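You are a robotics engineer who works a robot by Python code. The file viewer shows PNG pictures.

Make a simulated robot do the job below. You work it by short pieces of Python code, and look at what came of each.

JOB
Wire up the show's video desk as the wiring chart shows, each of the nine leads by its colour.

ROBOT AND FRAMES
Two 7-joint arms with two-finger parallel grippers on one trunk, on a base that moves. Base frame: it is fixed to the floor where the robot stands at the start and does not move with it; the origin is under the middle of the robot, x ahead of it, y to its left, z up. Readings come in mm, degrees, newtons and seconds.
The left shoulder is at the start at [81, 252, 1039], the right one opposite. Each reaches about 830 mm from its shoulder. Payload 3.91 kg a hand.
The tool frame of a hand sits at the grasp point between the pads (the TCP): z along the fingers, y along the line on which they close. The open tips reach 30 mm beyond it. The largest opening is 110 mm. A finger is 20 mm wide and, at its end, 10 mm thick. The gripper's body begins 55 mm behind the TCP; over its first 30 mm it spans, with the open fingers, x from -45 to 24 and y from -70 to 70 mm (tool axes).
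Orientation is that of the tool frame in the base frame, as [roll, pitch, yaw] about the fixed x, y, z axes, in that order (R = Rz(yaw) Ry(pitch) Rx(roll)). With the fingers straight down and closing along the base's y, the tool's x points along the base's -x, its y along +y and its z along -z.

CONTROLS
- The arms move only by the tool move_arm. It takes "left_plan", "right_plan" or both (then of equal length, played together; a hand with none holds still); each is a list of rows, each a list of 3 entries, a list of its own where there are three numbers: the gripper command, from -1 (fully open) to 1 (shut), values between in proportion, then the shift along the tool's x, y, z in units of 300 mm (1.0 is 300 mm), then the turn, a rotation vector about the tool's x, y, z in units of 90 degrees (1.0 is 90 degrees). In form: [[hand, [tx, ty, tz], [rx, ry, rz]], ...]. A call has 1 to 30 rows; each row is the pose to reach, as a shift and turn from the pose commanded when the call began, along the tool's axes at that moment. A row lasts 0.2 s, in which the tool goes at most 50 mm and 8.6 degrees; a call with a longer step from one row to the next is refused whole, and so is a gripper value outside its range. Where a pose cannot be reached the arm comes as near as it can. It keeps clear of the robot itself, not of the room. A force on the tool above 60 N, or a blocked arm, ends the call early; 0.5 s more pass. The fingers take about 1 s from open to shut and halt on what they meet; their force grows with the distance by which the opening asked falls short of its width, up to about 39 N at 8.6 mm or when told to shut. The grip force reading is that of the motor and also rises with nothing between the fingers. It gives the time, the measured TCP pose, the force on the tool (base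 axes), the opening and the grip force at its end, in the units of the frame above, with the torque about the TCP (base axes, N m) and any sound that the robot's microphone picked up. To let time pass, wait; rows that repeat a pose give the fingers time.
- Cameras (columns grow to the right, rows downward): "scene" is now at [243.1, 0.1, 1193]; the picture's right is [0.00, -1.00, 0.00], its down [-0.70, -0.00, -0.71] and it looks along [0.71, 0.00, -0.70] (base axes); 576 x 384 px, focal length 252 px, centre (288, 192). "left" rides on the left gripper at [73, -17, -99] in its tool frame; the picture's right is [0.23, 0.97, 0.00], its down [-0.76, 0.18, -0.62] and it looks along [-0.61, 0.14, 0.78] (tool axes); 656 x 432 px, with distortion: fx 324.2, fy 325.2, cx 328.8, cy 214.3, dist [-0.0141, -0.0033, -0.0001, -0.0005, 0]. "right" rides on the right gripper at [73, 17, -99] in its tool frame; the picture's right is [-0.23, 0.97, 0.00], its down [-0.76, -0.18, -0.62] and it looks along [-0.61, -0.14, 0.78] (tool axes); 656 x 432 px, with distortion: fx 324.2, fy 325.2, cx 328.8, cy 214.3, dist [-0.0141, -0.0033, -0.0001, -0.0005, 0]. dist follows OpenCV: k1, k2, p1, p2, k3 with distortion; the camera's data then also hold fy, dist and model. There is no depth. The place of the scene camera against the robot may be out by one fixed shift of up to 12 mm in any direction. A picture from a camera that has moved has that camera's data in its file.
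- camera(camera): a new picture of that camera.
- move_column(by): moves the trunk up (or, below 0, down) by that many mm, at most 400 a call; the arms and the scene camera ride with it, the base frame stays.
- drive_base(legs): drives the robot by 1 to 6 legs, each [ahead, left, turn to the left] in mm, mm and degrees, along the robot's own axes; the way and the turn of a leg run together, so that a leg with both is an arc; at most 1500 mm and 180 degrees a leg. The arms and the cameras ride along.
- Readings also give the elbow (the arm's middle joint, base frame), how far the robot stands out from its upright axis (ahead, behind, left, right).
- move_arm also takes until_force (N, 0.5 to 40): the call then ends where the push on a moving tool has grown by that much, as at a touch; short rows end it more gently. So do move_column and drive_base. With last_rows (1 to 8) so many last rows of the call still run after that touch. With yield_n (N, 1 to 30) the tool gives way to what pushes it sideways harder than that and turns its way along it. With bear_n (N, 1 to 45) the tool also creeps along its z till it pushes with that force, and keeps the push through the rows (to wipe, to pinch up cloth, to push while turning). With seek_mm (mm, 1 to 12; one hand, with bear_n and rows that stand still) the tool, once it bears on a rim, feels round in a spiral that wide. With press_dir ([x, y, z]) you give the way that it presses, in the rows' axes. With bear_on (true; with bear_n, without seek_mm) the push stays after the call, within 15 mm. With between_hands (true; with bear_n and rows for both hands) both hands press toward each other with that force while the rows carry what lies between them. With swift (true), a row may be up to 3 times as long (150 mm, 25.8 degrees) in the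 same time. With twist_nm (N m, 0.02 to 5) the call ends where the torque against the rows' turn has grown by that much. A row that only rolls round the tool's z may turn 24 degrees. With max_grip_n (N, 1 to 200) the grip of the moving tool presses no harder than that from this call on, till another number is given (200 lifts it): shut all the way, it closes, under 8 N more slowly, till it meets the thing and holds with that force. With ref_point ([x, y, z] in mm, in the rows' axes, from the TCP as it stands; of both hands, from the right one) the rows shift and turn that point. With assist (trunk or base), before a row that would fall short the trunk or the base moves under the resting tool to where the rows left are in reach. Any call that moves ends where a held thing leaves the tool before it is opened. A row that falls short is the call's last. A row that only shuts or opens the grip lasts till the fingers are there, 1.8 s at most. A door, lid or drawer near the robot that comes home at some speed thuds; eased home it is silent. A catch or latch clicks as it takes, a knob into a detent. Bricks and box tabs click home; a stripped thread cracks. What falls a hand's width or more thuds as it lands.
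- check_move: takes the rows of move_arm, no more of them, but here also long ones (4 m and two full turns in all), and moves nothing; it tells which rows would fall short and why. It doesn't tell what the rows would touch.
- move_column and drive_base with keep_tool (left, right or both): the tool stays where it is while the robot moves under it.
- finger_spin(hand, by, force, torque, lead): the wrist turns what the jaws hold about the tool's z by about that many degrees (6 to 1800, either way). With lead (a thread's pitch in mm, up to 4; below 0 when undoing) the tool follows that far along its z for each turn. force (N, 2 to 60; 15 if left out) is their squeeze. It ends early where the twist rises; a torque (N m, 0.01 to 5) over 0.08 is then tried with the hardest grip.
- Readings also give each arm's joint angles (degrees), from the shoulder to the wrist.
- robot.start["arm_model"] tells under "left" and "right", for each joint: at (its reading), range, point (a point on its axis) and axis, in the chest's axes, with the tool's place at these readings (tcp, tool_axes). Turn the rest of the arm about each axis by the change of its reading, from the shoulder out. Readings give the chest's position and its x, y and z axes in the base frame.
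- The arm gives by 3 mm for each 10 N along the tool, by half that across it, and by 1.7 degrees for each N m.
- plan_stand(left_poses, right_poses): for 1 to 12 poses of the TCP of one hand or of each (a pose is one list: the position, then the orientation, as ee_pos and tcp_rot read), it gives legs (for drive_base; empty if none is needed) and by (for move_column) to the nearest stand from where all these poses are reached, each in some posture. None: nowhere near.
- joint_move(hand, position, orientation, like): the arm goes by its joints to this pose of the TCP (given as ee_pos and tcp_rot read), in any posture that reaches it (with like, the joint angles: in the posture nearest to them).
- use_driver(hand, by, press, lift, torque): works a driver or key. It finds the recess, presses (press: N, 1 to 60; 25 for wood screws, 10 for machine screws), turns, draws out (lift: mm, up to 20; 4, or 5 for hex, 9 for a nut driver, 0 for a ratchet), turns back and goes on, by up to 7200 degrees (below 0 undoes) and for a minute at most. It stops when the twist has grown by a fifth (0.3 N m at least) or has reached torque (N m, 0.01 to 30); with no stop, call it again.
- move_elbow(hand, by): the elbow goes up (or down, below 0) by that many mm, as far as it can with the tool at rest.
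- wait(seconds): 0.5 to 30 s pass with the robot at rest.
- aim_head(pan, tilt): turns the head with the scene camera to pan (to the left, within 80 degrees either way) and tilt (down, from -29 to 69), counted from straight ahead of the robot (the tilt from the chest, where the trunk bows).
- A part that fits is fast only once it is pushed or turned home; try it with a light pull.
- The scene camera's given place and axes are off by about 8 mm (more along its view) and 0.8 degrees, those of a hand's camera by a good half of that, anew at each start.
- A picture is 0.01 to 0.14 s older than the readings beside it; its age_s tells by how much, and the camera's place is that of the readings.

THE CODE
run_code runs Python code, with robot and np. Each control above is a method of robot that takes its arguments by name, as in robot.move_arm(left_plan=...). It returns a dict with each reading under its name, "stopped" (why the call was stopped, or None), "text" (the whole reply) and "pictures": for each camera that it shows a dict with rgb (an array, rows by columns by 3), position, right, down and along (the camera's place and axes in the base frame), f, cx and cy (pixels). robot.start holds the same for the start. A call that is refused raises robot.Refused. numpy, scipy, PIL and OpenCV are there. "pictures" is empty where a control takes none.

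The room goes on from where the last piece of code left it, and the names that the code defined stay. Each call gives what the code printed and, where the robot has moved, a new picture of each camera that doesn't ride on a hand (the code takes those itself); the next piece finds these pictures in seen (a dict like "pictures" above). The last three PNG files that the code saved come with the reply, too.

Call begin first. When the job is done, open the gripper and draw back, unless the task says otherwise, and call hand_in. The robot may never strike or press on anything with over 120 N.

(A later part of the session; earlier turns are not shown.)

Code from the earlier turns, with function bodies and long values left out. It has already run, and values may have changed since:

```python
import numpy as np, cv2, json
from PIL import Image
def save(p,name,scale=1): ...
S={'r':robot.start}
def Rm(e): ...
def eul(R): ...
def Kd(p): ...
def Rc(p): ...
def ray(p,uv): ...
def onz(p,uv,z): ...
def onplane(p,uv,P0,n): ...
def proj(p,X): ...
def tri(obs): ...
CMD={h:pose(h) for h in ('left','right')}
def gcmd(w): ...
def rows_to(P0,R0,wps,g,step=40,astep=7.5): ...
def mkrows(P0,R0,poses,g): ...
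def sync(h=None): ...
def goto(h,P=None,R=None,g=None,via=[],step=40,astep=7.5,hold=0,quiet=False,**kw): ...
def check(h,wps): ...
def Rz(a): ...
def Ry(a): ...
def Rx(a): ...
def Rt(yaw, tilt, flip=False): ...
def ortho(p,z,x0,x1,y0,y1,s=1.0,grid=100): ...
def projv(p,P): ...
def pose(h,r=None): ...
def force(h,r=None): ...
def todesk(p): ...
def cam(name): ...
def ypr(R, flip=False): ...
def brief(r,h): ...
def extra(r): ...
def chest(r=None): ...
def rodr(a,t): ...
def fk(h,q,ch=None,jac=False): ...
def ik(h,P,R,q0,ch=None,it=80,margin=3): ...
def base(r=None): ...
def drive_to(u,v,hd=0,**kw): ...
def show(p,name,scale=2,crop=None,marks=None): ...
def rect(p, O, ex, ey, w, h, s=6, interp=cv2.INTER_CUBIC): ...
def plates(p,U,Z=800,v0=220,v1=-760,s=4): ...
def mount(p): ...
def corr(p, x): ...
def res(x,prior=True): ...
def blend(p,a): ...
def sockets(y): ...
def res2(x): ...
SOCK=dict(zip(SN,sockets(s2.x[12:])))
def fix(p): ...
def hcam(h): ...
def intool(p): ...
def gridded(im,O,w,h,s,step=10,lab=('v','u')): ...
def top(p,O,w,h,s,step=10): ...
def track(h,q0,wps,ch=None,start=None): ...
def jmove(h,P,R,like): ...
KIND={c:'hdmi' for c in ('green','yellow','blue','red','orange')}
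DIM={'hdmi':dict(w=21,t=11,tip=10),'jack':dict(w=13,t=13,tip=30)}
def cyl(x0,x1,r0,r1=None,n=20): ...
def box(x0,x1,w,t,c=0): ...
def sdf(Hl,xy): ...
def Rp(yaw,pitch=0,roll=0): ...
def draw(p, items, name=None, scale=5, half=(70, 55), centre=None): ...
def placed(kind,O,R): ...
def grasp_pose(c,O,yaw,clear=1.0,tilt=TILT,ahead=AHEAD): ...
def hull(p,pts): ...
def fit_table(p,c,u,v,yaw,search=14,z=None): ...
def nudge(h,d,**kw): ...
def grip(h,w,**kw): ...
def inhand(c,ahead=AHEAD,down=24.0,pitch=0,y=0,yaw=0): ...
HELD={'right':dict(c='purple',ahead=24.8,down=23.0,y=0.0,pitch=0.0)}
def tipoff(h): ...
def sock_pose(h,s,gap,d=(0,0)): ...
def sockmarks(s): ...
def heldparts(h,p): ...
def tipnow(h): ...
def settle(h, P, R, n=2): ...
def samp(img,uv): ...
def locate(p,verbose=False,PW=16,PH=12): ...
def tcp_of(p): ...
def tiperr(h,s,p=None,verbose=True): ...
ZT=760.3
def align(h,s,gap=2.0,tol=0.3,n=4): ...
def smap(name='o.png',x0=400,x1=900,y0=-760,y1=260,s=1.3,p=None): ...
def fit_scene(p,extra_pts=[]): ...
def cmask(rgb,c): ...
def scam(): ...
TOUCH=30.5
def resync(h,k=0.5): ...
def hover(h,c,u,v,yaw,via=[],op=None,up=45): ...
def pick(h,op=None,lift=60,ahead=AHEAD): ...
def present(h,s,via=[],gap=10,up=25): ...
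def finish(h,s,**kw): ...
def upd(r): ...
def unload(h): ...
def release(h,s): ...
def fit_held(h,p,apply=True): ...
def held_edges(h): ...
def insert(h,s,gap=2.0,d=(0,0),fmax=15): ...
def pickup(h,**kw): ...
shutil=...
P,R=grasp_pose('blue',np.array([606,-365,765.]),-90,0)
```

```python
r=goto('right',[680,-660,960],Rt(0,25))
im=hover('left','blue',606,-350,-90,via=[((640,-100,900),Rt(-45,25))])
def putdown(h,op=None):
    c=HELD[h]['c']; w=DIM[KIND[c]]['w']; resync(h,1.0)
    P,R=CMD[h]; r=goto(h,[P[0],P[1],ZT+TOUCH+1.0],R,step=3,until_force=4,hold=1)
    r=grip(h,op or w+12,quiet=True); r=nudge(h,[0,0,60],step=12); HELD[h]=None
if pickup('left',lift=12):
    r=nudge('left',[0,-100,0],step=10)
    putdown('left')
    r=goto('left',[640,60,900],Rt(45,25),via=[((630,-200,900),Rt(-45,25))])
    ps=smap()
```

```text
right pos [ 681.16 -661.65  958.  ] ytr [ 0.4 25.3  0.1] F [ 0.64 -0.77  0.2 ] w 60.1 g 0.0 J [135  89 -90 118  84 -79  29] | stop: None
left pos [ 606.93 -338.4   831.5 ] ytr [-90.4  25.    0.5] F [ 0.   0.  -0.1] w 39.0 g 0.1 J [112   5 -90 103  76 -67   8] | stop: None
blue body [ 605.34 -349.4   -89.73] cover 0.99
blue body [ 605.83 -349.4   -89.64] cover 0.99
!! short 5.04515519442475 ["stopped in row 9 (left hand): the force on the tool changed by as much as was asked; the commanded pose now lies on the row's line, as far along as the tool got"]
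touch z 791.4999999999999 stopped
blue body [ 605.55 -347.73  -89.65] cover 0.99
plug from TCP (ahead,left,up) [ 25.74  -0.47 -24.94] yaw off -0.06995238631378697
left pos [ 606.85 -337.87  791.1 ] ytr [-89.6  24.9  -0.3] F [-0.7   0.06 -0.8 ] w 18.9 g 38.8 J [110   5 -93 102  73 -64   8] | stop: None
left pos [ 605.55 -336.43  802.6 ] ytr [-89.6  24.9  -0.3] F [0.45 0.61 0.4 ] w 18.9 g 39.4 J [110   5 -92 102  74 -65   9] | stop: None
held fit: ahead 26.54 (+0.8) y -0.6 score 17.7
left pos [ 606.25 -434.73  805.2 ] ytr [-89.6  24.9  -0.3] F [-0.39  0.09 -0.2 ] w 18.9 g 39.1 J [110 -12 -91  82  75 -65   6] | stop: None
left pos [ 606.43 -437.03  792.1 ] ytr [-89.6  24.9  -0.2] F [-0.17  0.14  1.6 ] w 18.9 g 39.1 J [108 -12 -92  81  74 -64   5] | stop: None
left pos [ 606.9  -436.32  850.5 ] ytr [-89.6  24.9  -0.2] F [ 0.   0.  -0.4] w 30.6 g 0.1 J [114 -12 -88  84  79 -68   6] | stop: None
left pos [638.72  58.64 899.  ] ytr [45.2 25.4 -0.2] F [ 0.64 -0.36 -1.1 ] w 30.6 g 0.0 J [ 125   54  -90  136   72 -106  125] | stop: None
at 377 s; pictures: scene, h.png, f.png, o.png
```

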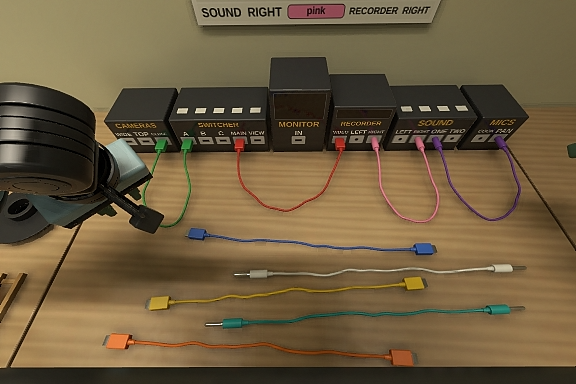

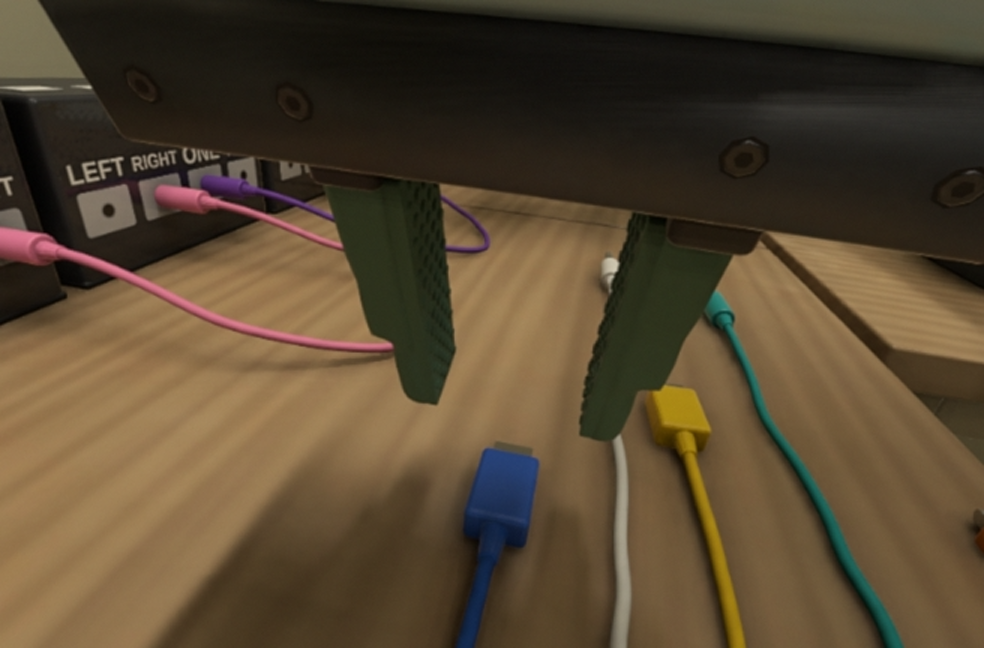

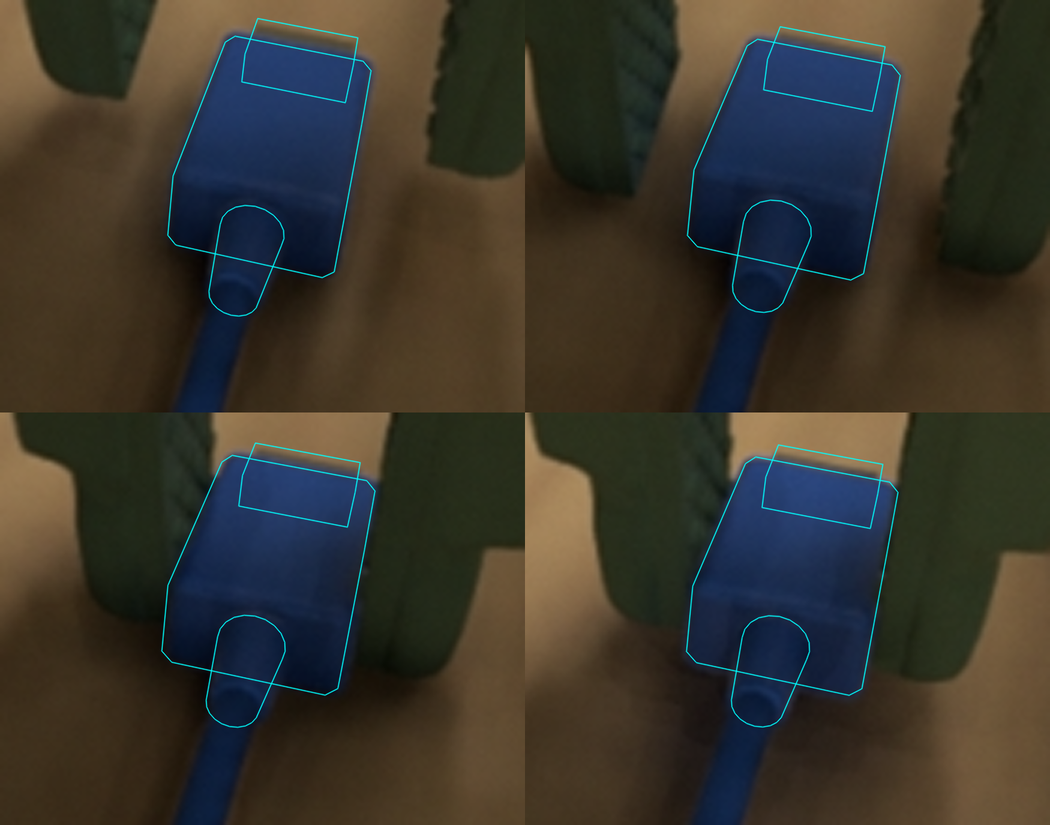

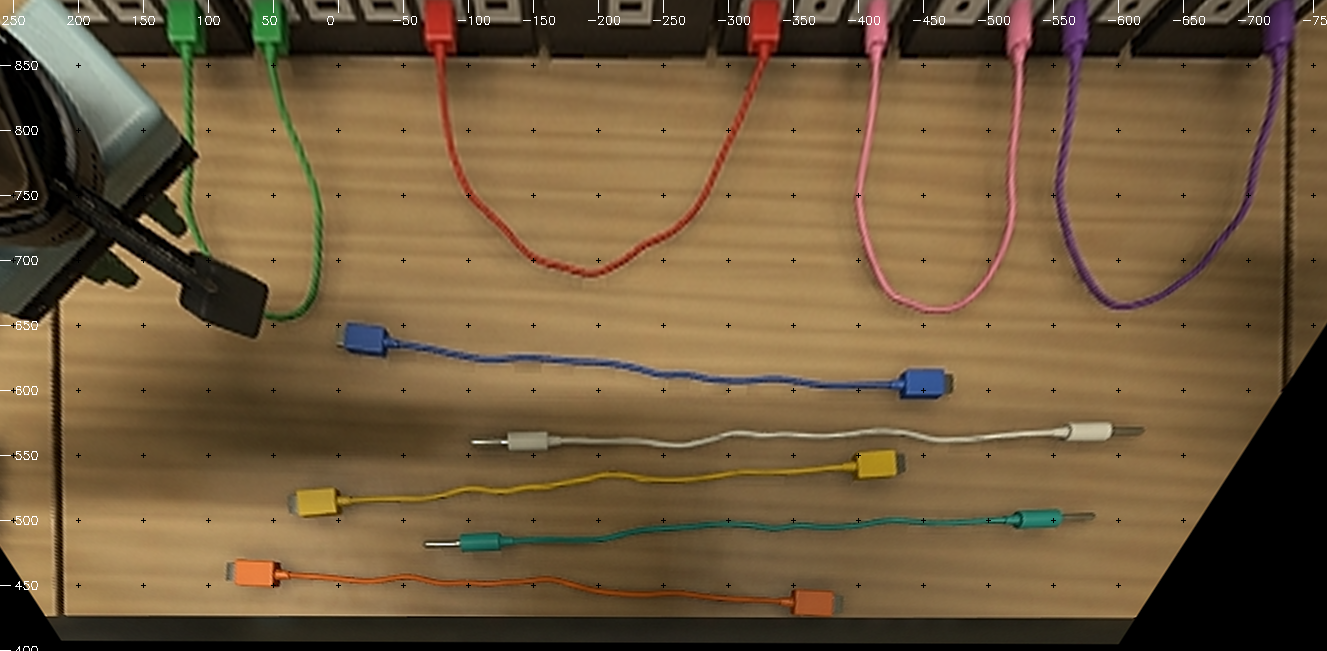

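```python
P,R=grasp_pose('blue',np.array([639,-6,765.]),85,0)
print(check('left',[(P+[0,0,45],R),(P,R)]))
im=hover('left','blue',638,-21,85)
if pickup('left'):
    shutil.copy('f.png','g.png')
    present('left','WIDE',via=[((660,130,860),Rt(75,25)),((740,175,865),Rt(30,25))])
```

```text
every row is in reach
left pos [637.37 -32.7  835.2 ] ytr [85.2 24.9  0. ] F [ 0.57  1.1  -0.1 ] w 38.9 g 0.0 J [ 114   30  -90  118   78 -115  173] | stop: None
blue body [639.92 -19.74  83.47] cover 0.98
blue body [639.78 -20.67  83.81] cover 0.95
!! short 5.110300075690698 ["stopped in row 10 (left hand): the force on the tool changed by as much as was asked; the commanded pose now lies on the row's line, as far along as the tool got"]
touch z 791.0999999999999 stopped
blue body [639.24 -22.24  83.4 ] cover 0.92
plug from TCP (ahead,left,up) [ 26.37  -0.73 -25.  ] yaw off -0.20692490968049526
left pos [637.12 -33.77 791.1 ] ytr [83.7 25.  -0.3] F [0.16 0.68 0.3 ] w 18.8 g 39.1 J [ 115   30  -99  117   75 -107  172] | stop: None
left pos [638.9  -32.76 853.  ] ytr [83.8 25.  -0.3] F [0.41 0.42 0.2 ] w 18.8 g 38.5 J [ 125   30  -98  119   85 -108  172] | stop: None
held fit: ahead 27.17 (+0.8) y -0.6 score 19.7
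left pos [810.99 173.18 824.4 ] ytr [ 0.1 24.7  0.1] F [-0.15  0.24 -0.8 ] w 18.8 g 39.0 J [ 124   62 -102   99   72  -60   44] | stop: None
locate 88 [-0.27  1.17  0.15  0.15] 0.05678541966543893
tip by picture [-11.29   1.52  -0.75] plug yaw,pitch down,roll [0.18 0.28 0.12]
at 394 s; pictures: scene, g.png, h.png, f.png
```

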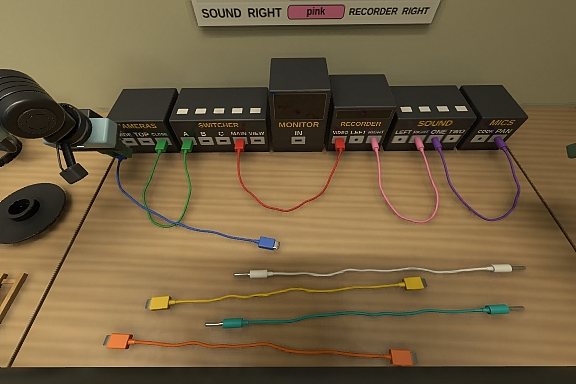

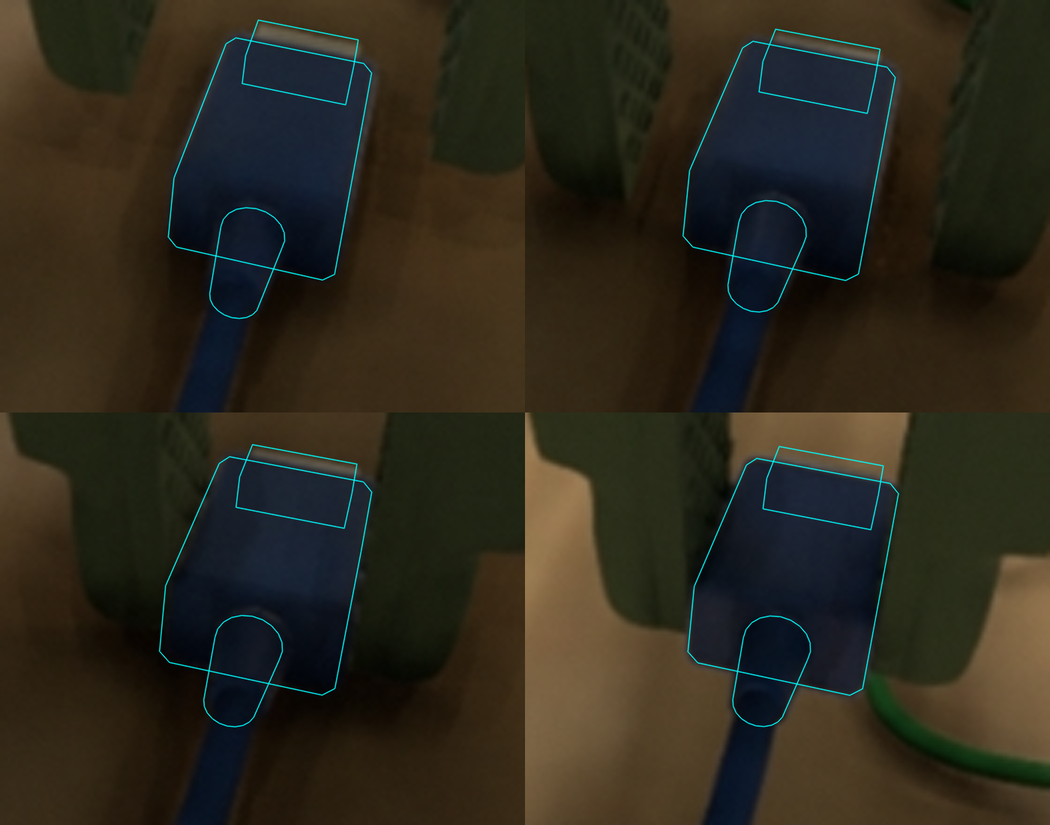

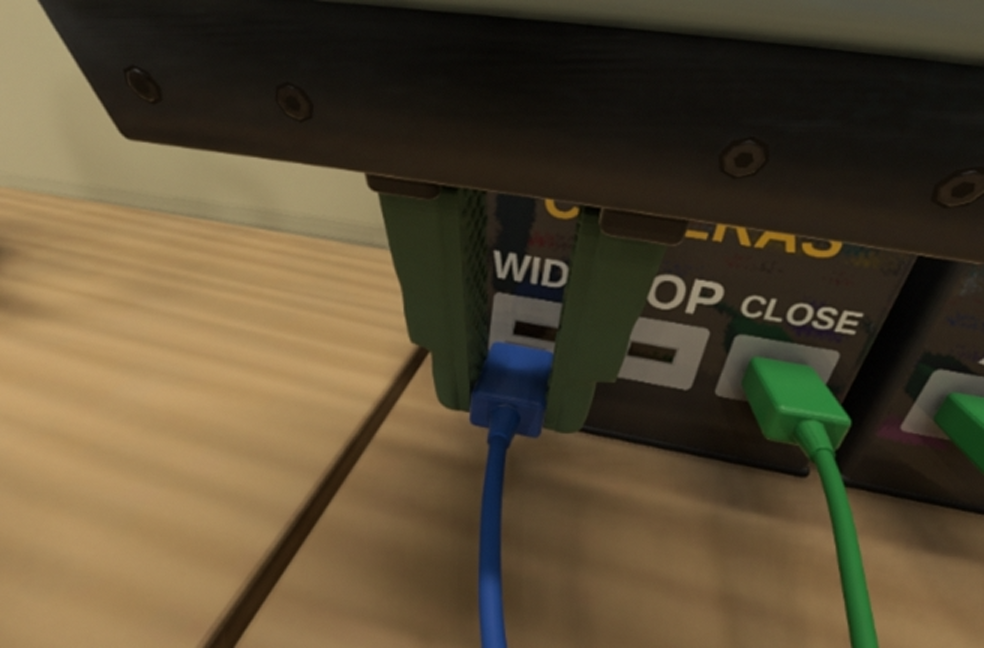

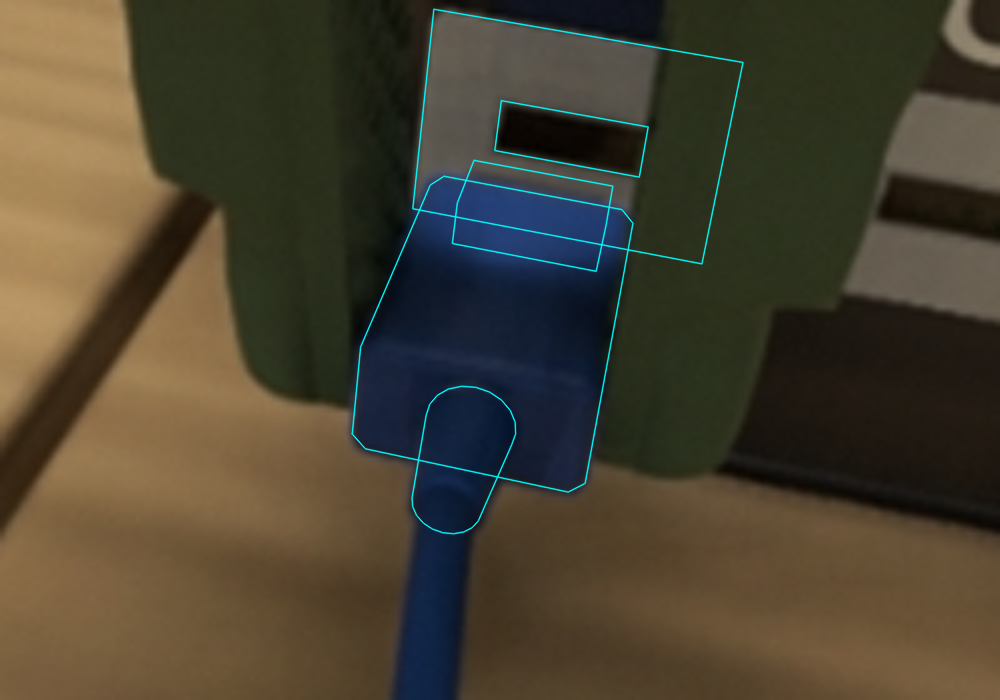

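```python
if finish('left','WIDE'):
    r=goto('left',[690,140,940],Rt(0,25)); ps=smap()
```

```text
err [-11.33   1.53  -0.74]
  err [-3.6   0.45  0.8 ]
  err [-2.55  0.5  -0.3 ]
  err [-2.18  0.49  1.03]
  err [-1.54 -0.11  1.01]
first push [2.3  0.17 1.18] [-10.85   0.61   3.9 ] None
   >> 402.8 heard: snap
!! short 14.420178777275583 ['heard: snap', "stopped in row 11 (left hand): the force on the tool changed by as much as was asked; the commanded pose now lies on the row's line, as far along as the tool got"]
second push [ 8.48 -0.2   0.3 ] [-7.81  2.16  3.6 ] stopped
seated
unloaded [-0.95  0.33  3.3 ]
left pos [790.58 172.04 868.6 ] ytr [ 0.  25.1  0.3] F [-0.04 -1.02  0.3 ] w 59.5 g 0.0 J [126  66 -98 105  73 -67  44] | stop: None
left pos [691.97 140.89 937.2 ] ytr [ 0.2 25.2 -0.2] F [-0.41 -0.01  0.2 ] w 59.5 g 0.1 J [132  76 -91 128  77 -80  54] | stop: None
at 409 s; pictures: scene, h.png, f.png, o.png
```

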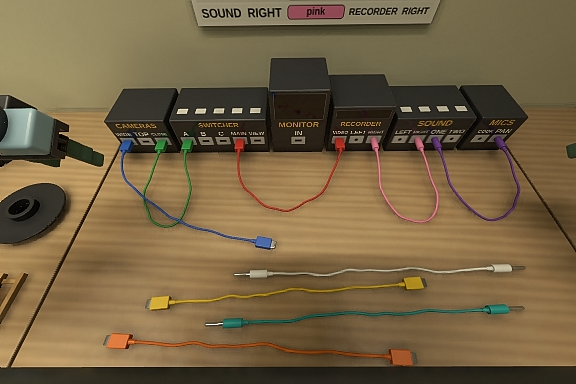

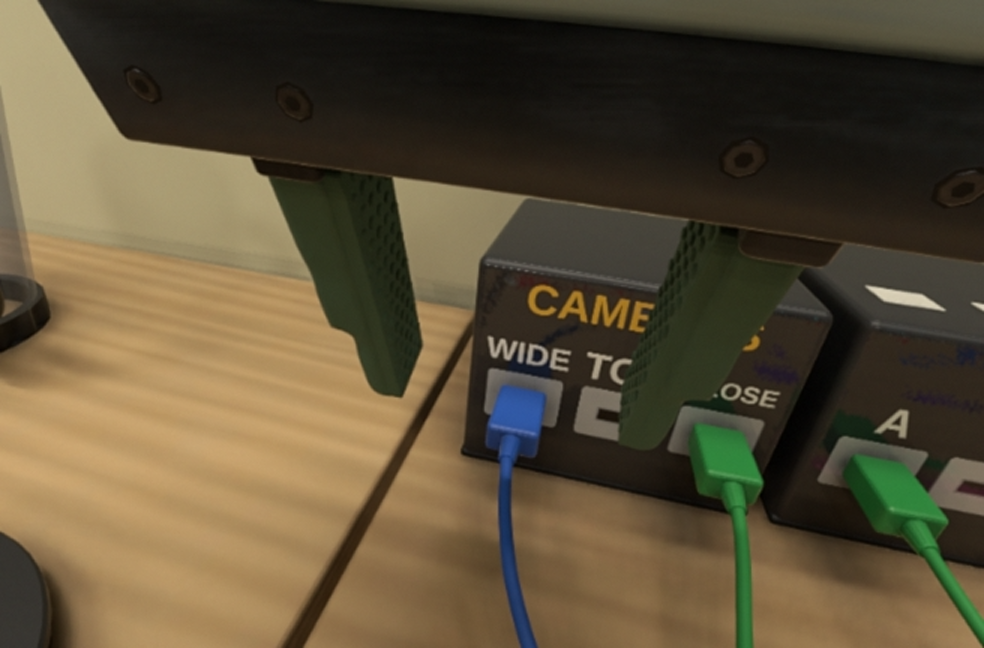

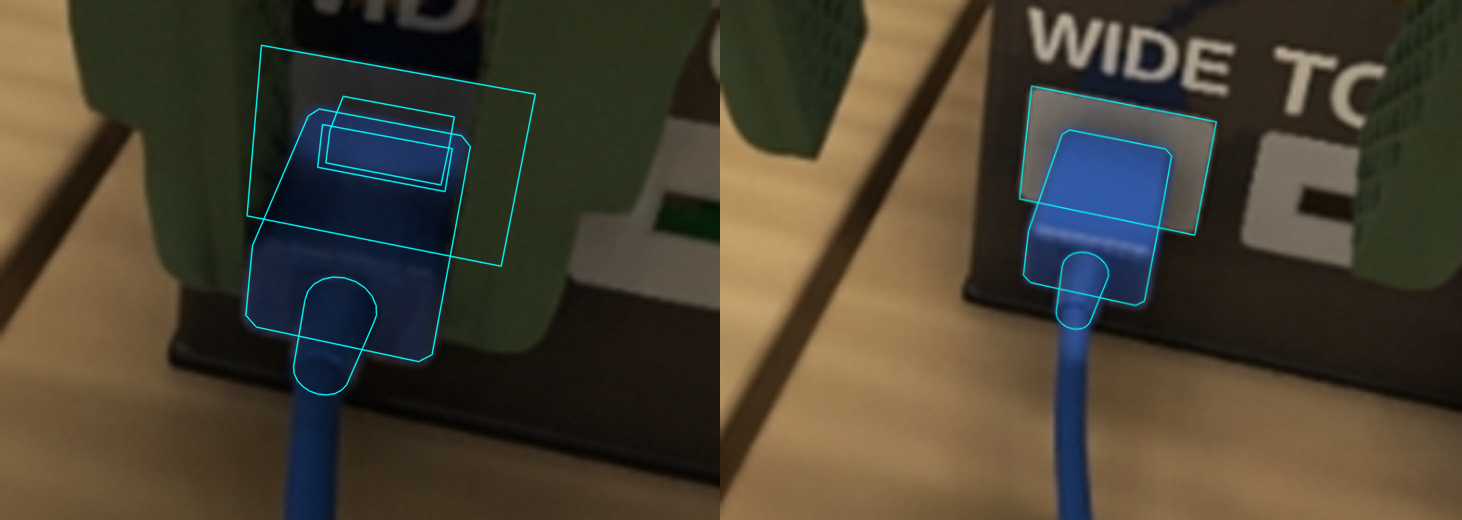

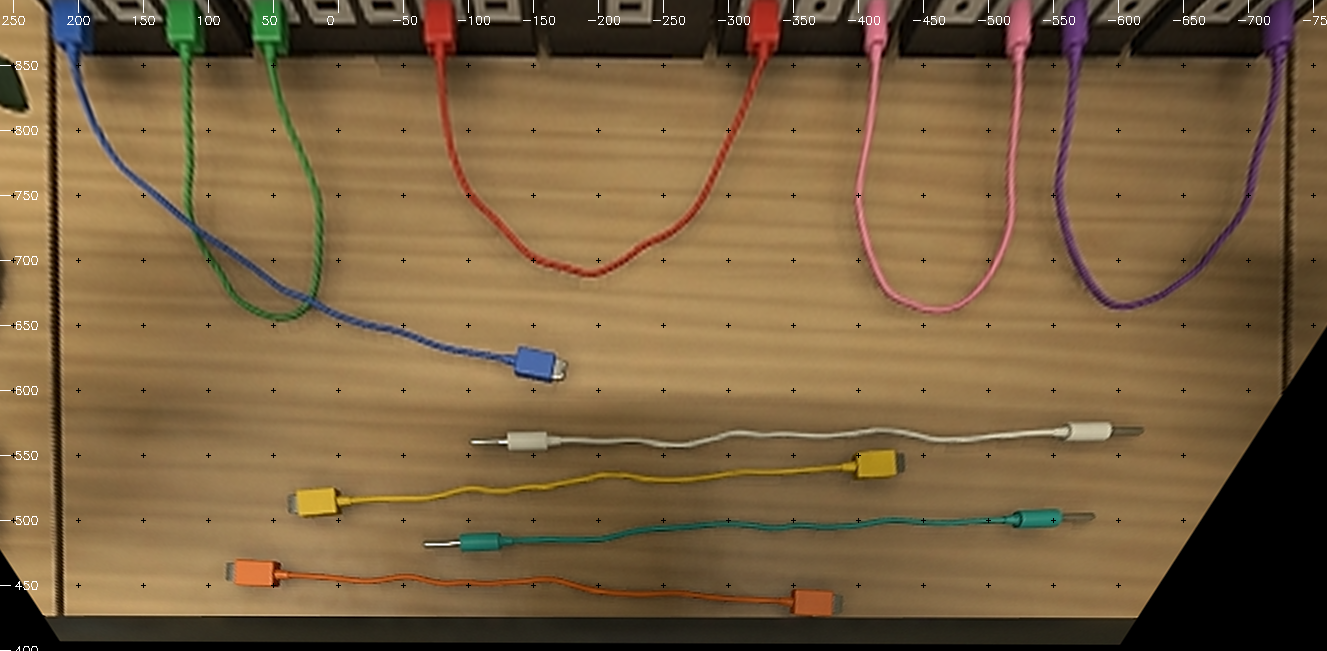

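```python
im=hover('left','blue',620,-152,-99,via=[((640,-20,900),Rt(-50,25))])
if pickup('left'):
    shutil.copy('f.png','g.png')
    present('left','B',via=[((690,-70,860),Rt(-55,25)),((770,-25,860),Rt(-15,25))])
```

```text
left pos [ 622.04 -140.16  835.7 ] ytr [-99.   25.4  -0.3] F [0.12 0.49 0.4 ] w 38.9 g 0.0 J [122  39 -98 121  93 -59 -19] | stop: None
blue body [ 619.82 -150.66 -101.22] cover 0.99
blue body [ 619.99 -150.96 -101.41] cover 1.0
!! short 4.177146920034893 ["stopped in row 9 (left hand): the force on the tool changed by as much as was asked; the commanded pose now lies on the row's line, as far along as the tool got"]
touch z 791.0999999999999 stopped
blue body [ 620.75 -149.71 -101.29] cover 0.98
plug from TCP (ahead,left,up) [ 24.85   0.09 -24.97] yaw off -0.016042631041216282
left pos [ 622.3  -139.91  792.8 ] ytr [-101.3   24.9   -0.2] F [-0.36 -0.22 -1.2 ] w 18.7 g 39.1 J [ 117   38 -101  119   89  -56  -22] | stop: None
left pos [ 621.57 -139.12  851.3 ] ytr [-101.3   24.9   -0.2] F [0.24 0.15 0.1 ] w 18.7 g 39.2 J [122  39 -95 122  96 -62 -21] | stop: None
held fit: ahead 23.85 (-1.0) y -0.6 score 31.2
left pos [816.29  -6.97 824.9 ] ytr [-0.1 25.1 -0.5] F [ 0.29 -0.07  0.1 ] w 18.7 g 39.3 J [122  41 -99 102  65 -70  67] | stop: None
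locate 237 [-0.37  0.3   0.24  0.15] 0.0956188774812057
tip by picture [-10.17   0.41  -0.14] plug yaw,pitch down,roll [-0.25 -0.1  -0.37]
at 427 s; pictures: scene, g.png, h.png, f.png
```

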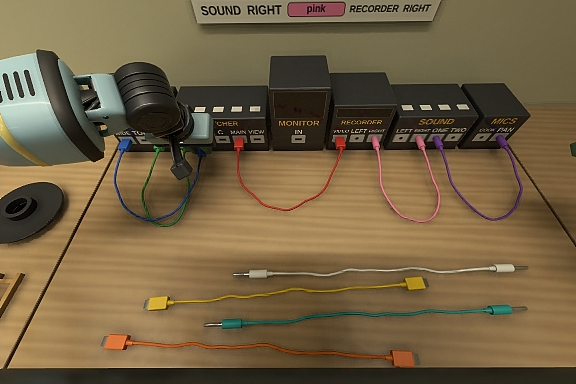

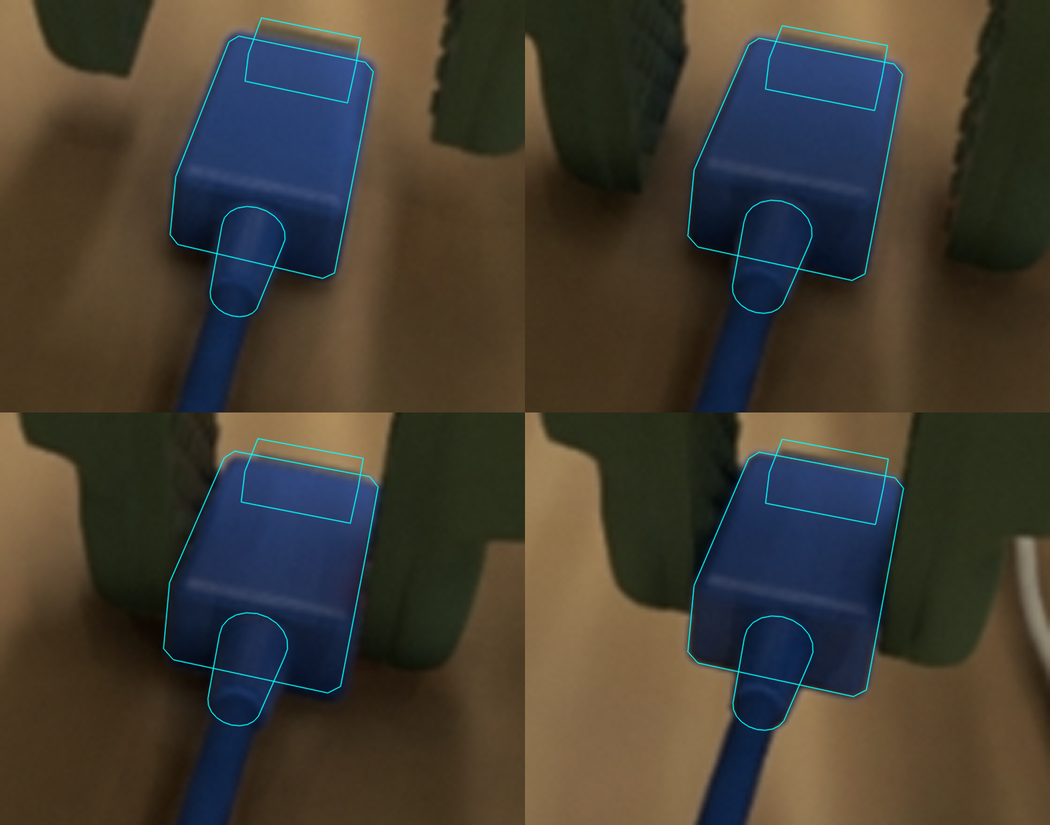

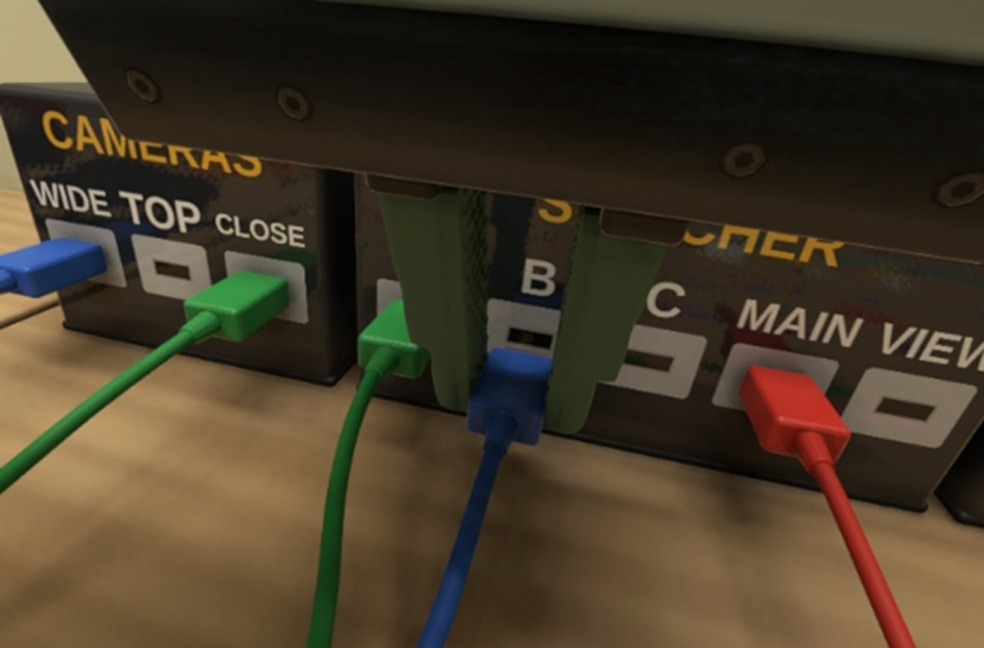

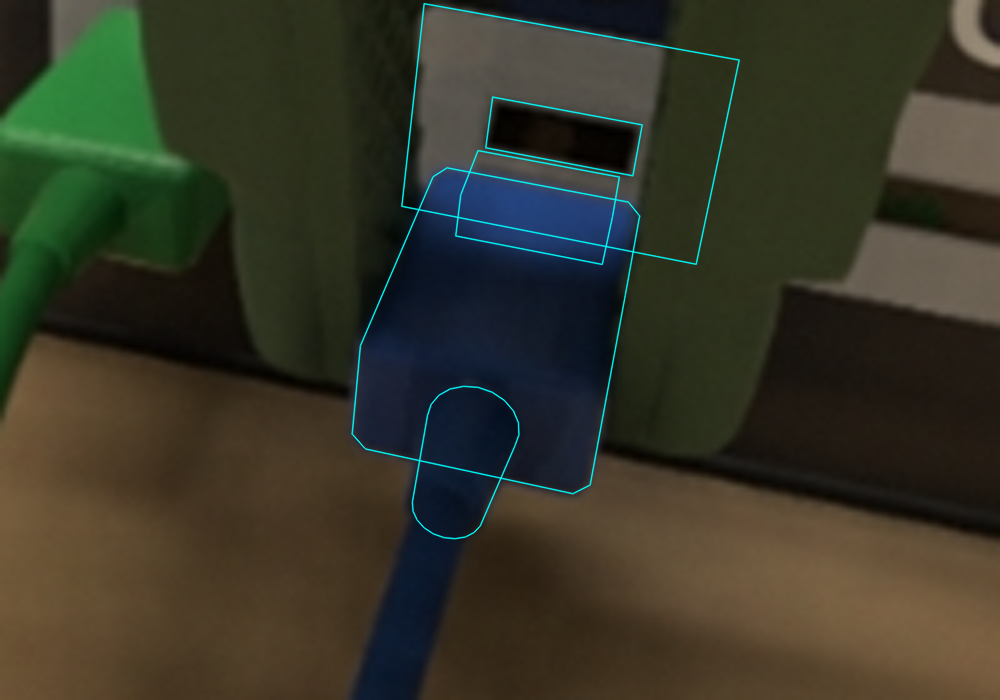

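```python
HELD['left']['down']=25.9; fit_held('left',S['held_pic'])
if finish('left','B'):
    r=goto('left',[690,140,940],Rt(0,25),via=[((760,0,900),Rt(0,25))]); ps=smap()
```

```text
held fit: ahead 25.05 (+1.2) y -0.4 score 29.5
  err [-8.96  0.6  -1.05]
  err [-2.85 -0.37 -0.16]
  err [-3.01 -0.45 -0.23]
  err [-0.9   0.63  0.91]
  err [-1.93 -0.41 -0.3 ]
first push [3.3  0.04 0.19] [-7.44  1.14  0.9 ] None
   >> 435.6 heard: snap
!! short 11.147910557688256 ['heard: snap', "stopped in row 14 (left hand): the force on the tool changed by as much as was asked; the commanded pose now lies on the row's line, as far along as the tool got"]
second push [8.8  0.02 0.15] [-6.94  2.36  1.4 ] stopped
seated
unloaded [-3.47  2.26  1.7 ]
left pos [793.24  -6.66 870.4 ] ytr [ 0.3 25.2 -0.4] F [ 2.06  0.03 -0.3 ] w 59.9 g 0.1 J [125  43 -96 108  67 -75  69] | stop: None
left pos [690.49 139.39 936.8 ] ytr [ 0.2 25.1 -0.5] F [ 0.07  0.29 -0.1 ] w 59.9 g 0.0 J [129  76 -88 128  77 -80  54] | stop: None
at 443 s; pictures: scene, h.png, f.png, o.png
```

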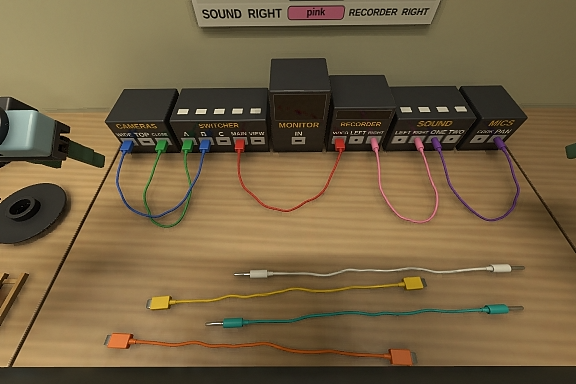

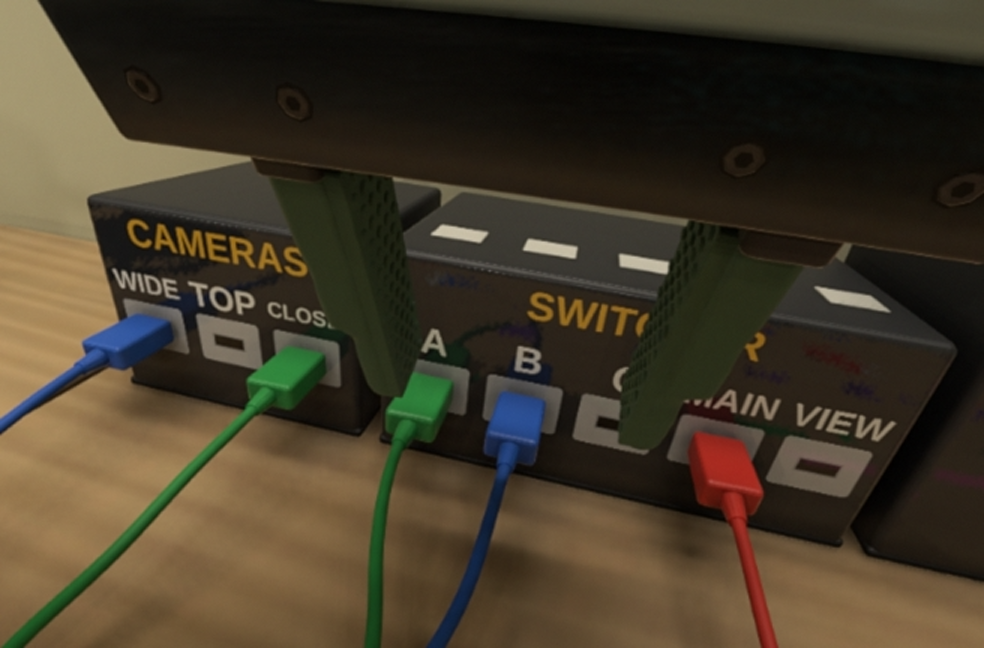

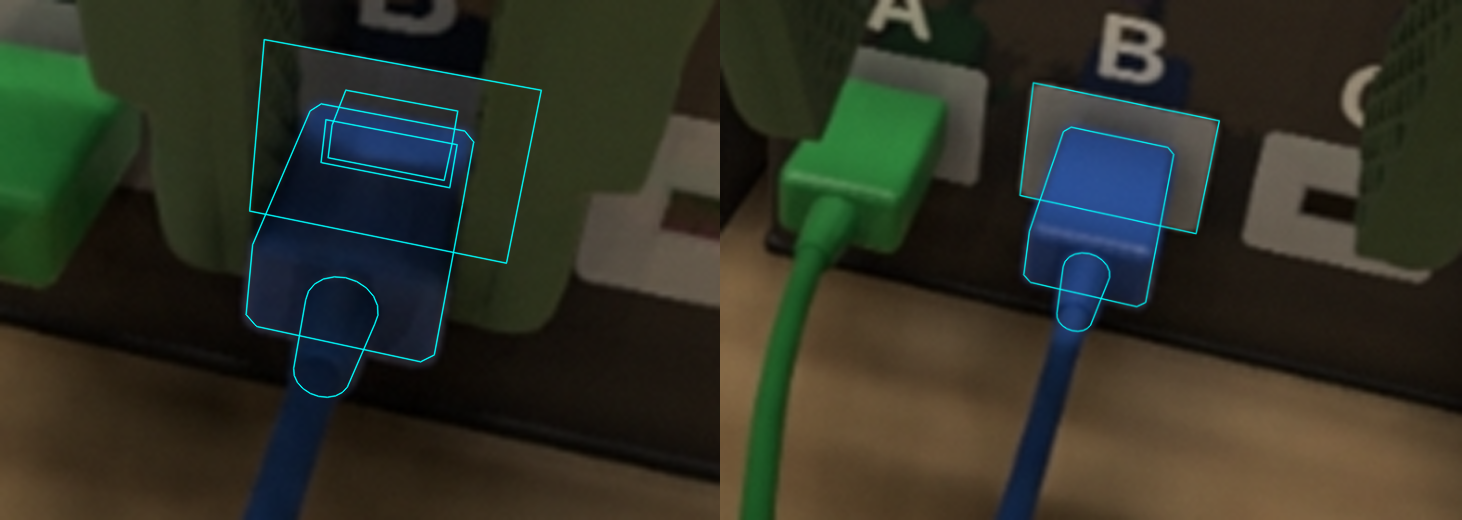

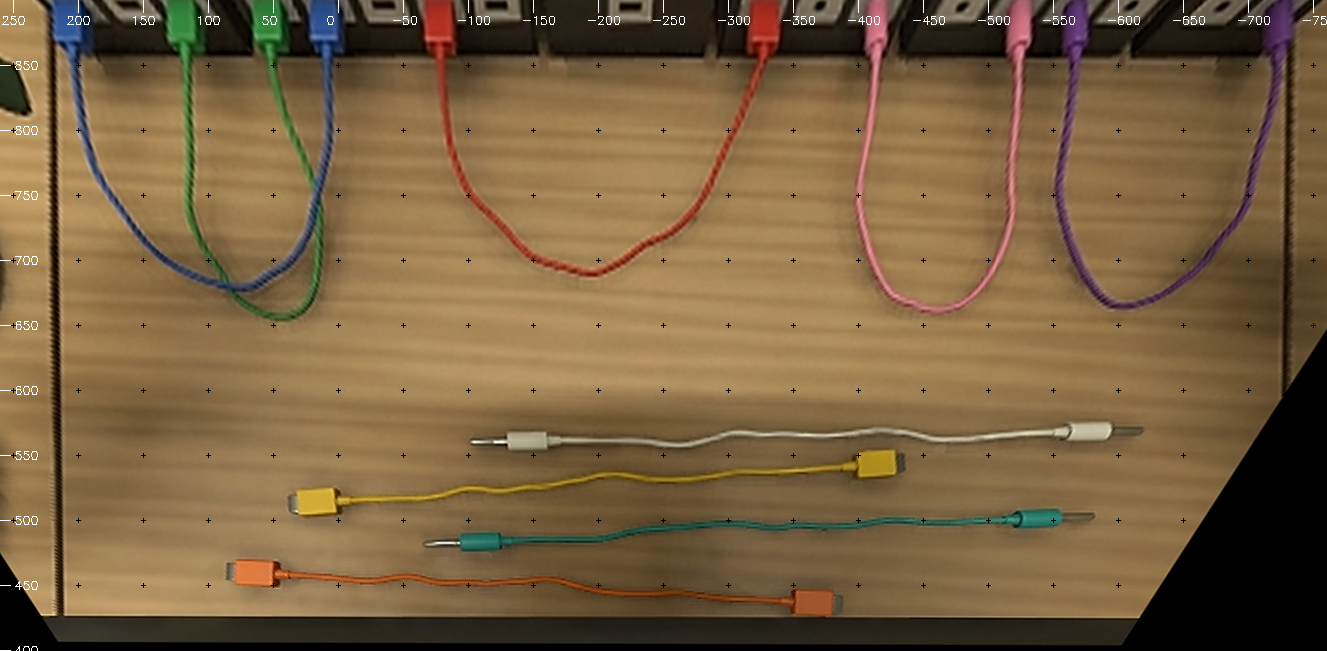

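```python
r=drive_to(145,-210)
def chk(h,c,u,v,yaw,s=None,mid=None):
    P,R=grasp_pose(c,np.array([u,v,765.])+15*Rz(yaw)[:,0],yaw,0)
    wps=[(mid if mid is not None else (P+CMD[h][0])/2+[0,0,30],Rt(yaw/2,25)),(P+[0,0,45],R),(P,R),(P+[0,0,60],R)]
    if s: wps+=[((P+SOCK[s])/2+[-20,0,65],Rt(yaw/2,25)),(SOCK[s]+[-26,0,25],Rt(0,25))]
    print(h,c,v,s,check(h,wps))
chk('right','white',561,-145,90,'RL'); chk('right','white',568,-578,-89,'SL')
chk('left','yellow',514,17,92,'TOP'); chk('right','teal',500,-537,-88,'COOK'); chk('right','teal',483,-110,92,'TWO')
chk('left','orange',459,63,88,'VIEW'); chk('left','orange',437,-364,-92,'IN'); chk('right','orange',459,63,88,'VIEW')
ps=smap()
```

```text
base [ 146.16 -207.18    0.2 ] dt 1.5 None []
right white -145 RL every row is in reach
right white -578 SL every row is in reach
left yellow 17 TOP left hand would fall short: row 2, 3, 4 (row 2: joint 6, 7 at its end (1 is at the shoulder); short by 20.0 mm and 9.0 degrees; another posture of the arm reaches the last pose; with assist the robot looks for a place from which the rows are in reach)
right teal -537 COOK every row is in reach
right teal -110 TWO every row is in reach
left orange 63 VIEW left hand would fall short: row 2, 3, 4, 5 (row 2: joint 4 at its end (1 is at the shoulder); short by 100.0 mm and 41.0 degrees; another posture of the arm reaches the last pose; with assist the robot looks for a place from which the rows are in reach)
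left orange -364 IN every row is in reach
right orange 63 VIEW right hand would fall short: row 2, 4 (row 2: the arm would meet the robot's body; short by 20.0 mm and 2.0 degrees; another posture of the arm reaches the last pose; with assist the robot looks for a place from which the rows are in reach)
at 444 s; pictures: scene, o.png
```

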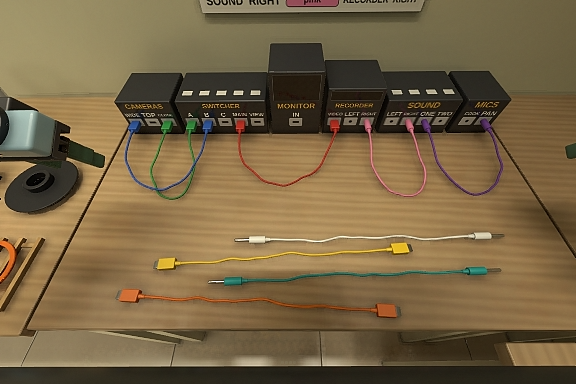

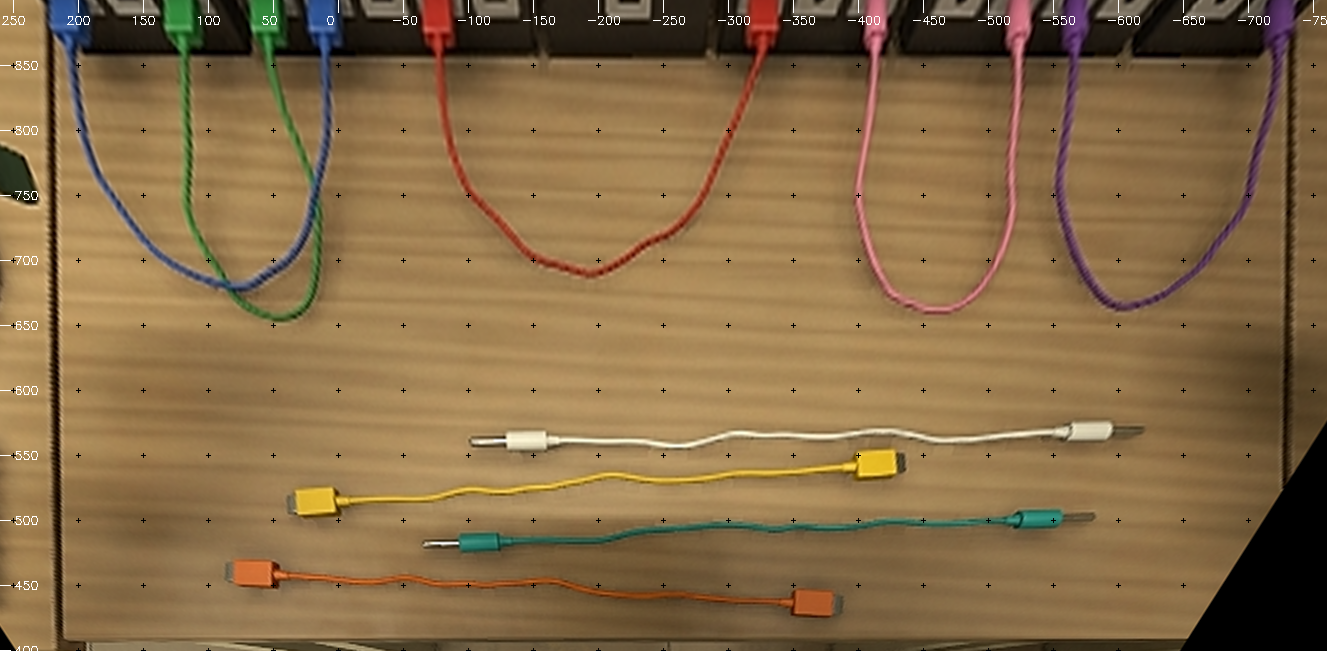

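```python
im=hover('right','white',561,-145,90,via=[((600,-400,900),Rt(40,25))]); Image.fromarray(im).save('f.png')
```

```text
right pos [ 560.29 -157.11  838.3 ] ytr [90.1 25.2  0. ] F [ 0.19 -0.05 -0.2 ] w 33.0 g 0.1 J [120  20 -96 112  84 -60   3] | stop: None
white body [ 561.67 -141.91   90.97] cover 0.89
at 448 s; pictures: scene, h.png, f.png
```

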